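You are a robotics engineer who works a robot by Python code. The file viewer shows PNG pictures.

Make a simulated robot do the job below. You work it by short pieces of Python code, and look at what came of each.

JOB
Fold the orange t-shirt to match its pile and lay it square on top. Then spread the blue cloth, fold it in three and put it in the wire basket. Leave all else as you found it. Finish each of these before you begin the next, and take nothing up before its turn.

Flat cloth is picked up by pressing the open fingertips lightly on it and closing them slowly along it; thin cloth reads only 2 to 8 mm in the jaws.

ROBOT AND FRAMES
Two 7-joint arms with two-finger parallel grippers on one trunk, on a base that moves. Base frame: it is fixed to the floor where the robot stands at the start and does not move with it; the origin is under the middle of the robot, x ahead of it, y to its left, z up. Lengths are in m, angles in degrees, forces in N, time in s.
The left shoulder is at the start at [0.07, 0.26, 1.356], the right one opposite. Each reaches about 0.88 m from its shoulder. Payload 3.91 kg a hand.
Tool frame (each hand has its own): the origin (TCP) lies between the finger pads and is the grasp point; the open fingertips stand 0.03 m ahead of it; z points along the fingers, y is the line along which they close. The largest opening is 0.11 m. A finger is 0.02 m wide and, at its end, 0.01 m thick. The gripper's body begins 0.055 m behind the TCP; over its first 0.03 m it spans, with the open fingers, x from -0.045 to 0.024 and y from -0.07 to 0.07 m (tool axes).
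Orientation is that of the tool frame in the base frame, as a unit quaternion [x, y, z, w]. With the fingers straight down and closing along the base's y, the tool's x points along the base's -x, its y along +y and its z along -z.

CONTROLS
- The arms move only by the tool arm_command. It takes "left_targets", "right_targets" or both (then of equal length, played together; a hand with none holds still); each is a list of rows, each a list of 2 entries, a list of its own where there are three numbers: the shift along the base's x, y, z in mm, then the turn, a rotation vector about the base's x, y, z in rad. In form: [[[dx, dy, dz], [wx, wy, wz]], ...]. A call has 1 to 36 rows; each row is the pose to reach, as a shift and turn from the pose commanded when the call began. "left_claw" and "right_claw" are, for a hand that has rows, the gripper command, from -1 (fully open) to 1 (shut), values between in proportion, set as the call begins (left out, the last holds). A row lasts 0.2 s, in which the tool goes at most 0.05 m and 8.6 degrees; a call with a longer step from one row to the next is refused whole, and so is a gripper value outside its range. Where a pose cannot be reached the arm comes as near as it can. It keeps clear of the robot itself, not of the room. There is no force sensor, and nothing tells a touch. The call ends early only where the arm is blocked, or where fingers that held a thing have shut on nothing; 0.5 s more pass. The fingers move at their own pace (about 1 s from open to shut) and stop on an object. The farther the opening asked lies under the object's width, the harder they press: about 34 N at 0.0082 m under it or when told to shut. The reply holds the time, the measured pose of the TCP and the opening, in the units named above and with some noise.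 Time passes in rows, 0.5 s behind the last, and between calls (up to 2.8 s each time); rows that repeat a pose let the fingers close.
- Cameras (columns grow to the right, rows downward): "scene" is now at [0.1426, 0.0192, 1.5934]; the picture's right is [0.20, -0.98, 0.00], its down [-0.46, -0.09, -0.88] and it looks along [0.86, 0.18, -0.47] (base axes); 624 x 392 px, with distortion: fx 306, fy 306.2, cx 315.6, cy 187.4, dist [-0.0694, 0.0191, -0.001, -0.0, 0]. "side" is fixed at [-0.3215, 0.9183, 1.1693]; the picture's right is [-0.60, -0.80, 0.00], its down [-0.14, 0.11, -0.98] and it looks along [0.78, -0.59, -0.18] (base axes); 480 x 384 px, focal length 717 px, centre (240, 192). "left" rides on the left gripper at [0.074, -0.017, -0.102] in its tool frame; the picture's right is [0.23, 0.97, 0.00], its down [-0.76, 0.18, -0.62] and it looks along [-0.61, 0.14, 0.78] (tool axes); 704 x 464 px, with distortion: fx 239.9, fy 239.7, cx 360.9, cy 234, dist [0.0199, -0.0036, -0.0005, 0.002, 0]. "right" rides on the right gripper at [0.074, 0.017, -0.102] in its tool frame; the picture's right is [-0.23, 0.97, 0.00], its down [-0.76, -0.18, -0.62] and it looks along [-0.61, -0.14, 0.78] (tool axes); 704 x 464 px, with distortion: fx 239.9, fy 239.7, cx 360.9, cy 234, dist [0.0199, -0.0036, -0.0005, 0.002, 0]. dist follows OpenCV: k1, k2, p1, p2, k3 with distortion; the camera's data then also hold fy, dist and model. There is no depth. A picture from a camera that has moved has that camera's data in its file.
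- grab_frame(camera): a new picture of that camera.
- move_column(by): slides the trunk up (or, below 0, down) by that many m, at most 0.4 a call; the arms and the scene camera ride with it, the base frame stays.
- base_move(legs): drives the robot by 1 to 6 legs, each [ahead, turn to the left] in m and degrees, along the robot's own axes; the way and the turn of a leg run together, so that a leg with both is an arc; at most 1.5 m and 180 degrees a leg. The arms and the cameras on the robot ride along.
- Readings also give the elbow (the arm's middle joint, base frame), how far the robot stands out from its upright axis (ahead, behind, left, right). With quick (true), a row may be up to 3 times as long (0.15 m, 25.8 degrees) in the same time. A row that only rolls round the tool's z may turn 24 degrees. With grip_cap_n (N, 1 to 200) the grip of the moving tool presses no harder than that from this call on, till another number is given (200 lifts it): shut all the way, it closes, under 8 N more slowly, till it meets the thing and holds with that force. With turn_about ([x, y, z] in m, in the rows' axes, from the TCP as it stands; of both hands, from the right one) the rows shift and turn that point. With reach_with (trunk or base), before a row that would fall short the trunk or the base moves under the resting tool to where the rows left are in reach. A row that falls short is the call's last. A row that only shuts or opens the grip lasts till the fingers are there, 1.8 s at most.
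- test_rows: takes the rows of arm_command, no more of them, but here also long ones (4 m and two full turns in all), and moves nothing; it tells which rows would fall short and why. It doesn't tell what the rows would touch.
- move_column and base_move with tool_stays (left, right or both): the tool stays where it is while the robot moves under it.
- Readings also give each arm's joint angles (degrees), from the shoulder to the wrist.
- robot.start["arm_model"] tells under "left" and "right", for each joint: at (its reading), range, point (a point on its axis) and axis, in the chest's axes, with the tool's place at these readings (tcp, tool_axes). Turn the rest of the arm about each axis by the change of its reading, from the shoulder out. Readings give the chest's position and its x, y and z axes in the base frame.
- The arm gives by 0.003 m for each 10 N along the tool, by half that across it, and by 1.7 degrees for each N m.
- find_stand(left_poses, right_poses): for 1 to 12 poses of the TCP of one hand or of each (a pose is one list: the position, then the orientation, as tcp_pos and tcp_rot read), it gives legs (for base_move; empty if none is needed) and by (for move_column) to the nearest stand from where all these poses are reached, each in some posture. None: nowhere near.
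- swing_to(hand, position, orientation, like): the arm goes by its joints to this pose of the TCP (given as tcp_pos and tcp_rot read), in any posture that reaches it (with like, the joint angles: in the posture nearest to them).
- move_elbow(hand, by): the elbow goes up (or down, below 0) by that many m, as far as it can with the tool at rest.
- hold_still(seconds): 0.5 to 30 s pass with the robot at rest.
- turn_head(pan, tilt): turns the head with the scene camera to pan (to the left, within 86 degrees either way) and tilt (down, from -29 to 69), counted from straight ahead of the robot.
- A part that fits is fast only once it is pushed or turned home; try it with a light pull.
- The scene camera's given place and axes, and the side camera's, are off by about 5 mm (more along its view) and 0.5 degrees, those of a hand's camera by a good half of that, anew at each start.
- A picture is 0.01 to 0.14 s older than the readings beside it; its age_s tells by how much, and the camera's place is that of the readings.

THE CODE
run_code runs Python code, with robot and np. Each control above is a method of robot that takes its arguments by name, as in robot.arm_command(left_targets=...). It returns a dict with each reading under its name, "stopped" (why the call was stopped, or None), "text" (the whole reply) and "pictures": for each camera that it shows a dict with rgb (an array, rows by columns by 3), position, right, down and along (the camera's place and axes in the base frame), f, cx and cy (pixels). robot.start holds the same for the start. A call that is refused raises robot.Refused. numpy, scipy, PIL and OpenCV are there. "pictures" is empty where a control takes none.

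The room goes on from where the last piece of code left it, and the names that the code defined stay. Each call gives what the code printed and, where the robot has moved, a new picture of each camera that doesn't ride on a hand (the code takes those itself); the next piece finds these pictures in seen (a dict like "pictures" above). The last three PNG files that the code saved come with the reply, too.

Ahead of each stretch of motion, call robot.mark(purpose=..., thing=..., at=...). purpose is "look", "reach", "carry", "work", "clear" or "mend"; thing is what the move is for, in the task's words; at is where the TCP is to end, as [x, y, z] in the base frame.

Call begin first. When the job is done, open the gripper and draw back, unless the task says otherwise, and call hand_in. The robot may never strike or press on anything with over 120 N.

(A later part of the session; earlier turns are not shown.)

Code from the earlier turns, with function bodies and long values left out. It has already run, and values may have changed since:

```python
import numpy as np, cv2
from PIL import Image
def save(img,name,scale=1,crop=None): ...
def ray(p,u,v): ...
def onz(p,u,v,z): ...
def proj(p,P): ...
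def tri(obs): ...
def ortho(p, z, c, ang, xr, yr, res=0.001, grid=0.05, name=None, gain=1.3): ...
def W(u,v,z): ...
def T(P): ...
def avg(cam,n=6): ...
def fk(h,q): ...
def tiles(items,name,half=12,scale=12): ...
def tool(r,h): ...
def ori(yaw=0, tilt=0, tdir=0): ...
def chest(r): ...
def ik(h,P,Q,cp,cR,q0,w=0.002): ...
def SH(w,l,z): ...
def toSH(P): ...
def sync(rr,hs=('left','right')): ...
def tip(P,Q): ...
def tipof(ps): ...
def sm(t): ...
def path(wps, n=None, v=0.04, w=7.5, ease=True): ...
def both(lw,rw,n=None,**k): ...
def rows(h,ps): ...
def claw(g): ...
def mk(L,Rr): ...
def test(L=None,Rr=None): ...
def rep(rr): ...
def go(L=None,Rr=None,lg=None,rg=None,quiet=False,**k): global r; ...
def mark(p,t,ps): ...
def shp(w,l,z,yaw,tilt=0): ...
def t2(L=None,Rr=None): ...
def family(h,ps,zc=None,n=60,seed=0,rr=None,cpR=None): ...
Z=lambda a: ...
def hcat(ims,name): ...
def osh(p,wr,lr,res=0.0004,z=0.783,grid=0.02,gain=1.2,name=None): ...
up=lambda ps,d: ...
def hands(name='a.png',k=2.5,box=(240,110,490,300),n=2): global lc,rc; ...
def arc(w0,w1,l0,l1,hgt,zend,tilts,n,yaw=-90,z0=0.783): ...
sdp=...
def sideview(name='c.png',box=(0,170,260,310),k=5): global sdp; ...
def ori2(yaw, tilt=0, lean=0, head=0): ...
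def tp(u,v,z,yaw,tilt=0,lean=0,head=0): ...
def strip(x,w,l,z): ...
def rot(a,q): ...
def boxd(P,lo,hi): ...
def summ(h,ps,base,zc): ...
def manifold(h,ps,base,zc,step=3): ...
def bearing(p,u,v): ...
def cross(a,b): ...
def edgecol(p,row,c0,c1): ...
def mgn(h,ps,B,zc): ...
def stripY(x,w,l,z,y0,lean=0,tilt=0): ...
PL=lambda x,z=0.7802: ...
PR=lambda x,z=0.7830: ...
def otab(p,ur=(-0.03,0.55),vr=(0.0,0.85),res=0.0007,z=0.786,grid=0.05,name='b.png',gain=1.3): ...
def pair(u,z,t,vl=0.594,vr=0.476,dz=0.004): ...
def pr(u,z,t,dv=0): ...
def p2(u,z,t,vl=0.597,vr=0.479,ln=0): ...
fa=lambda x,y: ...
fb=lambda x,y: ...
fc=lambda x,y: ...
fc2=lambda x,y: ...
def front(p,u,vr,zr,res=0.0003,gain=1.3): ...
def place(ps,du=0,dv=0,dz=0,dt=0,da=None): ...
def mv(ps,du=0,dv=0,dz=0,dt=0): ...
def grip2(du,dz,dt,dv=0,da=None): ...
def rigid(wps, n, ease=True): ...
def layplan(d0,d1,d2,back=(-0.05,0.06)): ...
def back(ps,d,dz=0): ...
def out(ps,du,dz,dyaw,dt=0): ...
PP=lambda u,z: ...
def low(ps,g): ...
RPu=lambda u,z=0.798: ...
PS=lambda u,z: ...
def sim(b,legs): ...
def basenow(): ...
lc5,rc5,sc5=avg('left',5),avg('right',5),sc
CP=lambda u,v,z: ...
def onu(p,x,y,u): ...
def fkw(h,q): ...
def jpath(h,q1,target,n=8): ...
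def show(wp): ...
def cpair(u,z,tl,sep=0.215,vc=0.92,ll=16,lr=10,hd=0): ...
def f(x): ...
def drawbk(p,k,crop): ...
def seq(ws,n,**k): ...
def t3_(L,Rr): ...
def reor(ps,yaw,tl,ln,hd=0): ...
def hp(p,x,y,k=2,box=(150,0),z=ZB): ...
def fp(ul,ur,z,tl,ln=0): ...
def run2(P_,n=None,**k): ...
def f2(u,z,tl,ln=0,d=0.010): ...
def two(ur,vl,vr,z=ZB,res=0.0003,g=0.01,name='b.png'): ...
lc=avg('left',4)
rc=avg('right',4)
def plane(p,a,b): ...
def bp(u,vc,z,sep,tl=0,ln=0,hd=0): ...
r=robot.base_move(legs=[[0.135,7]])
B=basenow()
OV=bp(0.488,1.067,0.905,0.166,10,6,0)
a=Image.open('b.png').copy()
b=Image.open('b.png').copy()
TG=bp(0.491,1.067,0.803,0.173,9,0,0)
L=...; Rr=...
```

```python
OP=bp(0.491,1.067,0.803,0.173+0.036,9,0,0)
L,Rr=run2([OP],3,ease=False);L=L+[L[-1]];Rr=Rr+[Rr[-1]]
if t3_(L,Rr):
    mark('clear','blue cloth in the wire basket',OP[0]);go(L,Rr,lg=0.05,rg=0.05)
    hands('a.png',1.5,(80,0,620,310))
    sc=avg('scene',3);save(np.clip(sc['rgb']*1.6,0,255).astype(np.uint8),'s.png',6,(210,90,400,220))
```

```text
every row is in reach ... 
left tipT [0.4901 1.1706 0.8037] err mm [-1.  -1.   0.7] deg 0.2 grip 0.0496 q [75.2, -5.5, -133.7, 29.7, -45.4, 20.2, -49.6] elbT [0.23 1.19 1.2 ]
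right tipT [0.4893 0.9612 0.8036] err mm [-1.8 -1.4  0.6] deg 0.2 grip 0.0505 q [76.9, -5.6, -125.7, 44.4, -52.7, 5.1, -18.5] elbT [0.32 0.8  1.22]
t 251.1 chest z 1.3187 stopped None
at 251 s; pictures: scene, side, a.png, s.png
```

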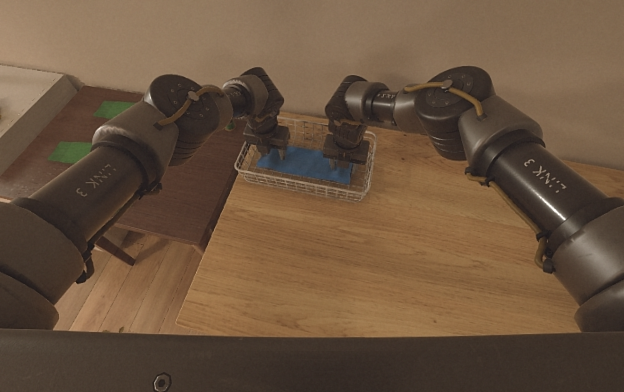

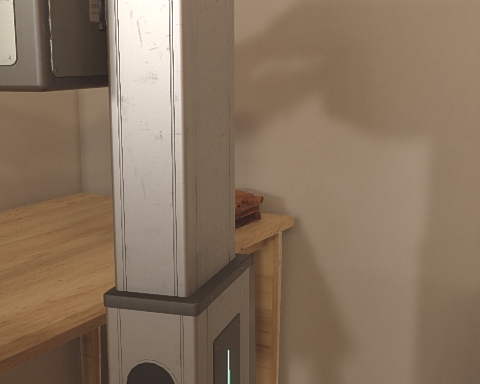

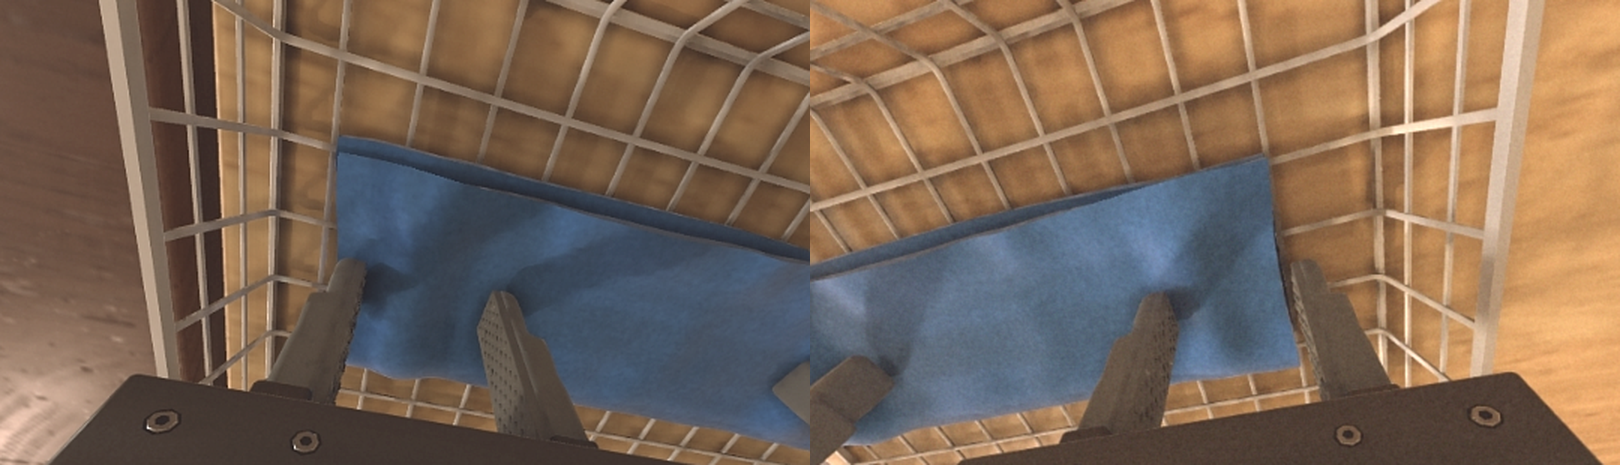

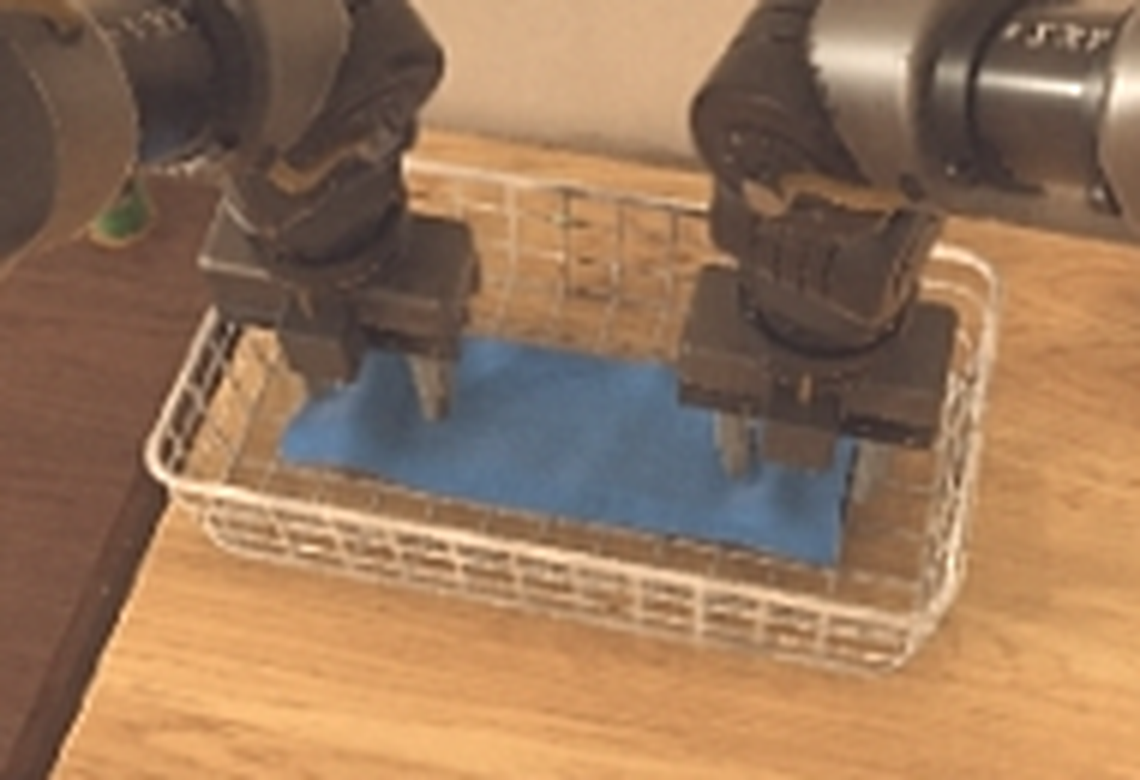

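```python
U1=bp(0.484,1.067,0.885,0.214,9,1,0)
FIN=(tp(0.29,1.24,0.99,-172,14,16,8),tp(0.34,0.74,0.99,172,14,-16,8))
La,Ra=run2([U1],3,ease=False)
Lb,Rb=both([U1[0],tp(0.44,1.195,0.945,-178,11,6,2),FIN[0]],[U1[1],tp(0.45,0.90,0.945,178,11,-6,2),FIN[1]])
if t3_(La+Lb,Ra+Rb):
    mark('clear','blue cloth in the wire basket',FIN[0])
    go(La,Ra,quiet=True);go(Lb,Rb,lg=0.11,rg=0.11,grip_cap_n=200)
    sc=avg('scene',8);save(np.clip(sc['rgb']*1.6,0,255).astype(np.uint8),'s.png',6,(210,90,400,220))
    otab(sc,(0.33,0.68),(0.85,1.30),0.0005,0.795,0.02,'b.png',1.5)
```

```text
every row is in reach ... 
left tipT [0.2887 1.2396 0.9905] err mm [-1.4 -0.4  0.5] deg 0.2 grip 0.1099 q [92.6, 49.4, -106.2, 118.5, -55.8, -10.1, -23.0] elbT [0.07 1.49 1.32]
right tipT [0.3392 0.7399 0.9904] err mm [-0.9 -0.1  0.4] deg 0.2 grip 0.1099 q [97.2, 55.6, -114.3, 132.1, -54.0, -18.8, -9.9] elbT [0.27 0.42 1.34]
t 254.8 chest z 1.321 stopped None
at 255 s; pictures: scene, side, s.png, b.png
```

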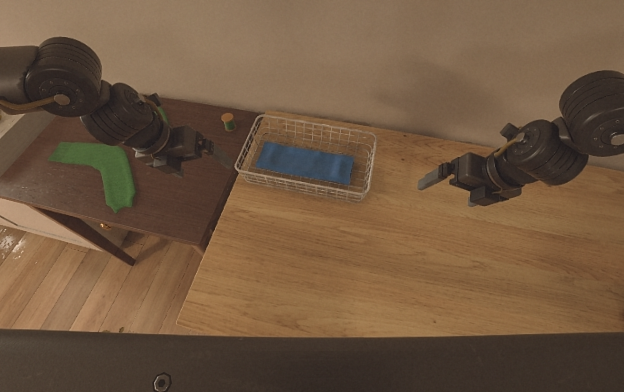

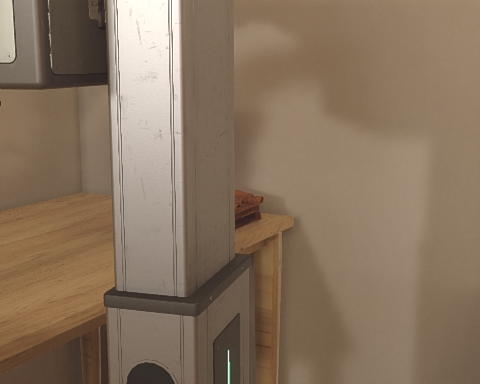

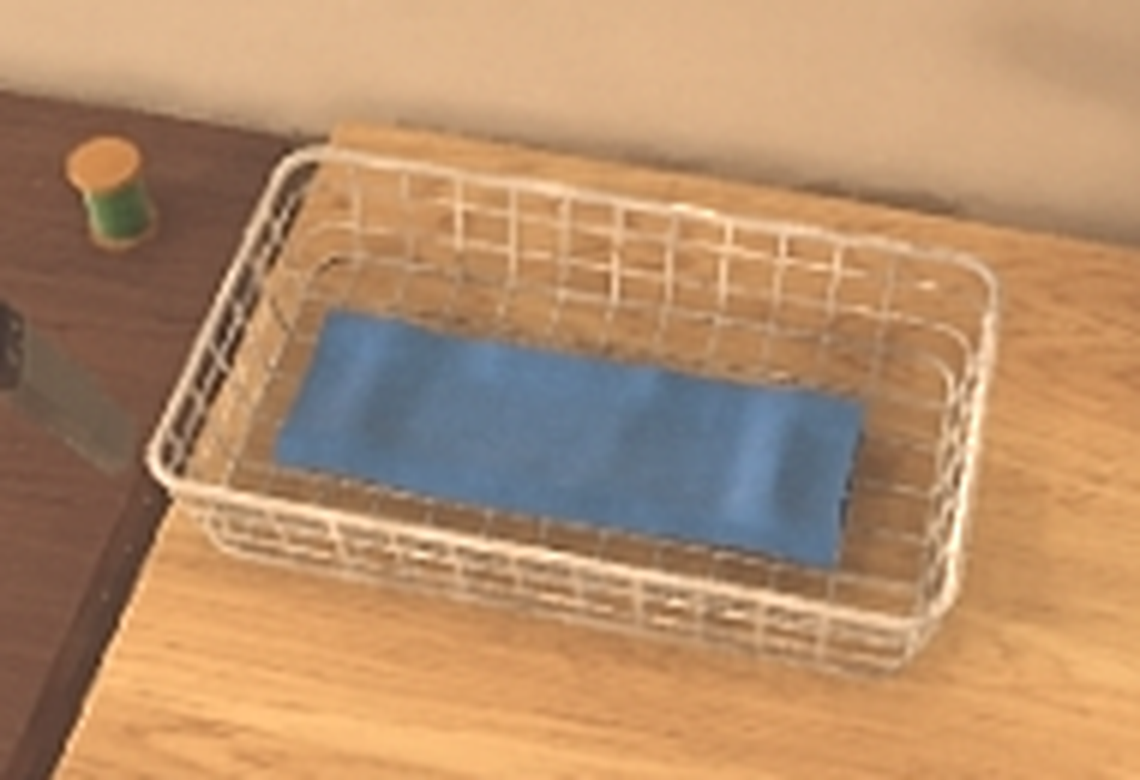

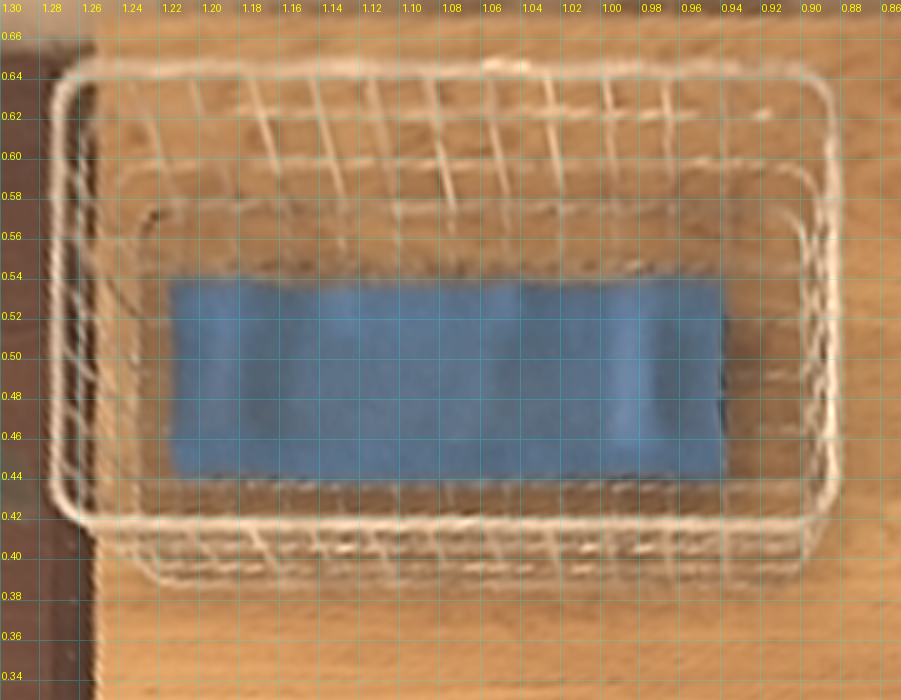

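```python
sd=avg('side',6);lc=avg('left',3);rc=avg('right',3)
a=Image.fromarray(np.clip(sdp['rgb']*1.5,0,255).astype(np.uint8)).crop((140,160,310,250)).resize((765,405),Image.LANCZOS)
b=Image.fromarray(np.clip(sd['rgb']*1.5,0,255).astype(np.uint8)).crop((140,160,310,250)).resize((765,405),Image.LANCZOS)
hcat([a,b],'s.png')
hcat([Image.fromarray(np.clip(lc['rgb']*1.2,0,255).astype(np.uint8)),Image.fromarray(np.clip(rc['rgb']*1.4,0,255).astype(np.uint8))],'a.png')
otab(sc5,(0.1,0.7),(1.2,1.85),0.001,0.76,0.05,'b.png');a=Image.open('b.png').copy()
otab(sc,(0.1,0.7),(1.2,1.85),0.001,0.76,0.05,'b.png');b=Image.open('b.png').copy();hcat([a,b],'b.png')
```

```text
at 255 s; pictures: s.png, a.png, b.png
```

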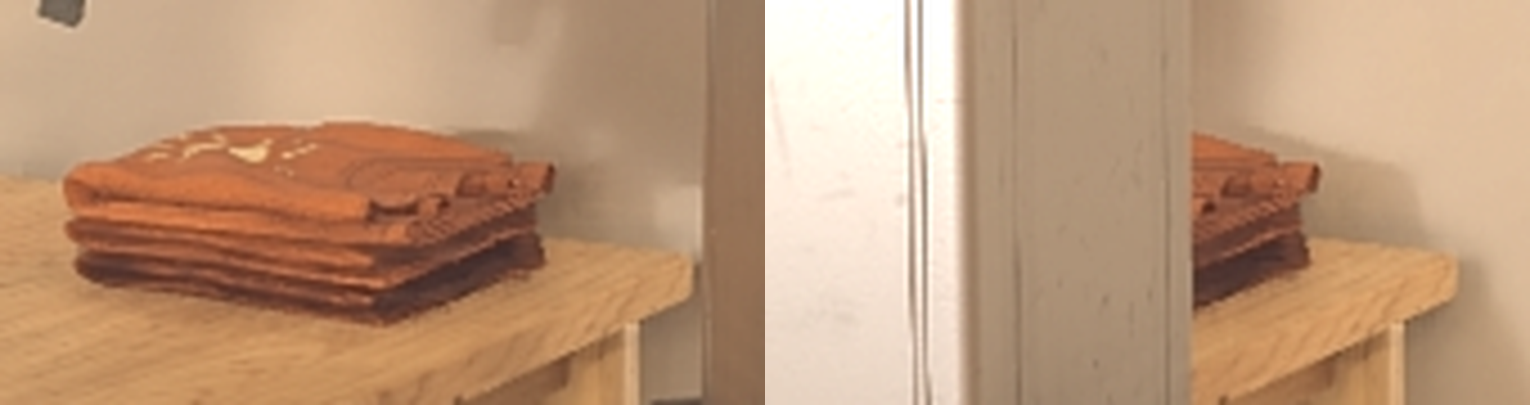

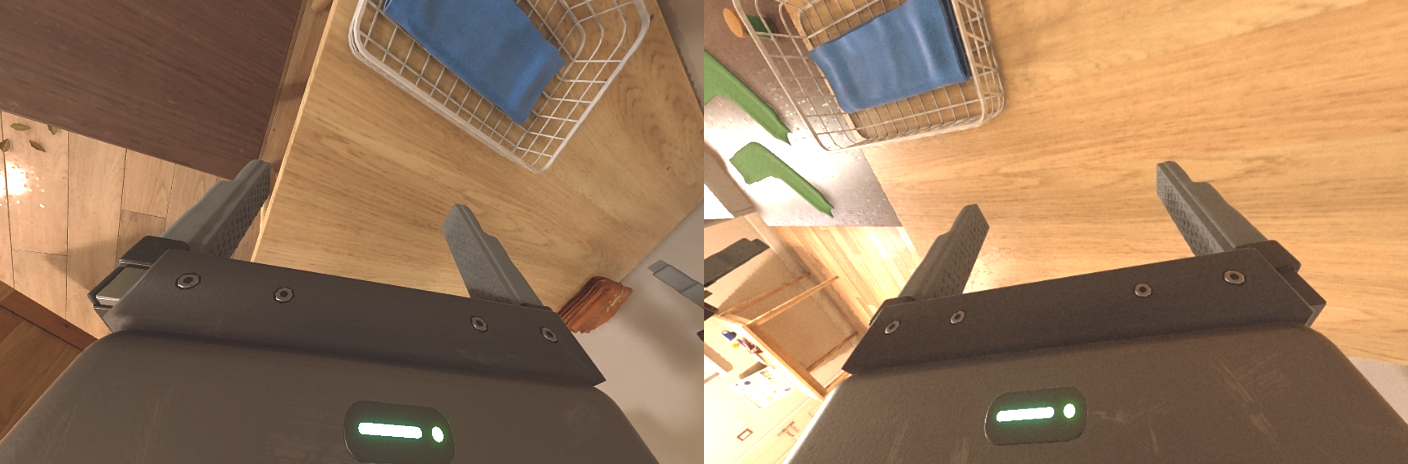

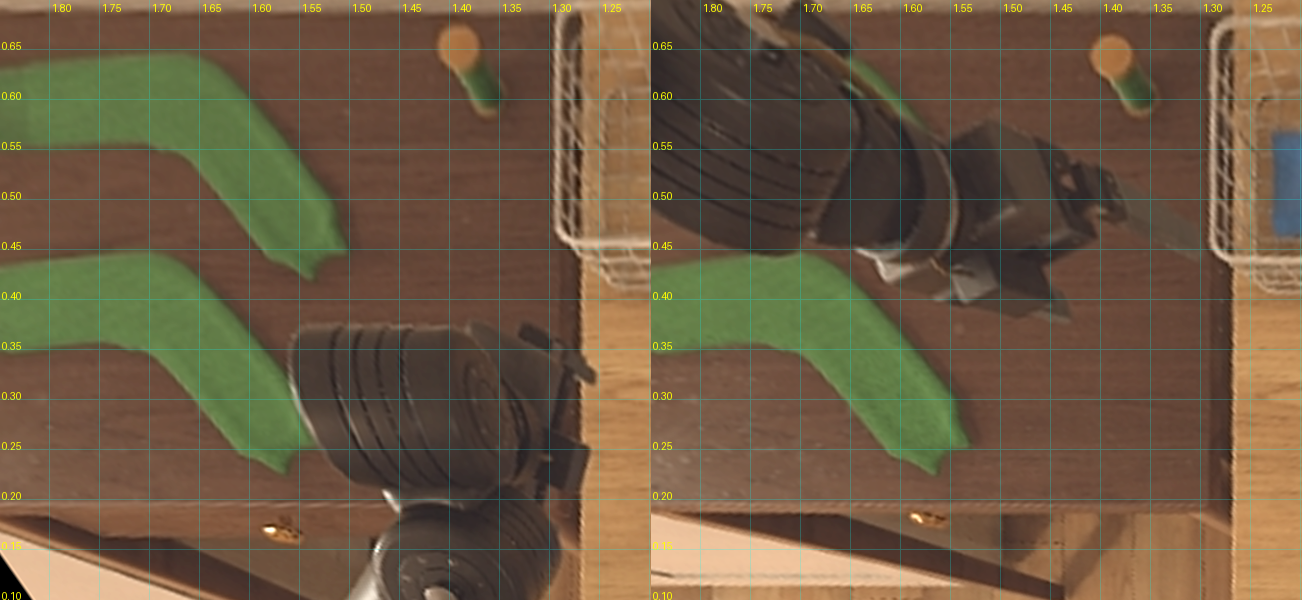

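Request:
hand_in()

```text
Handed in.
```

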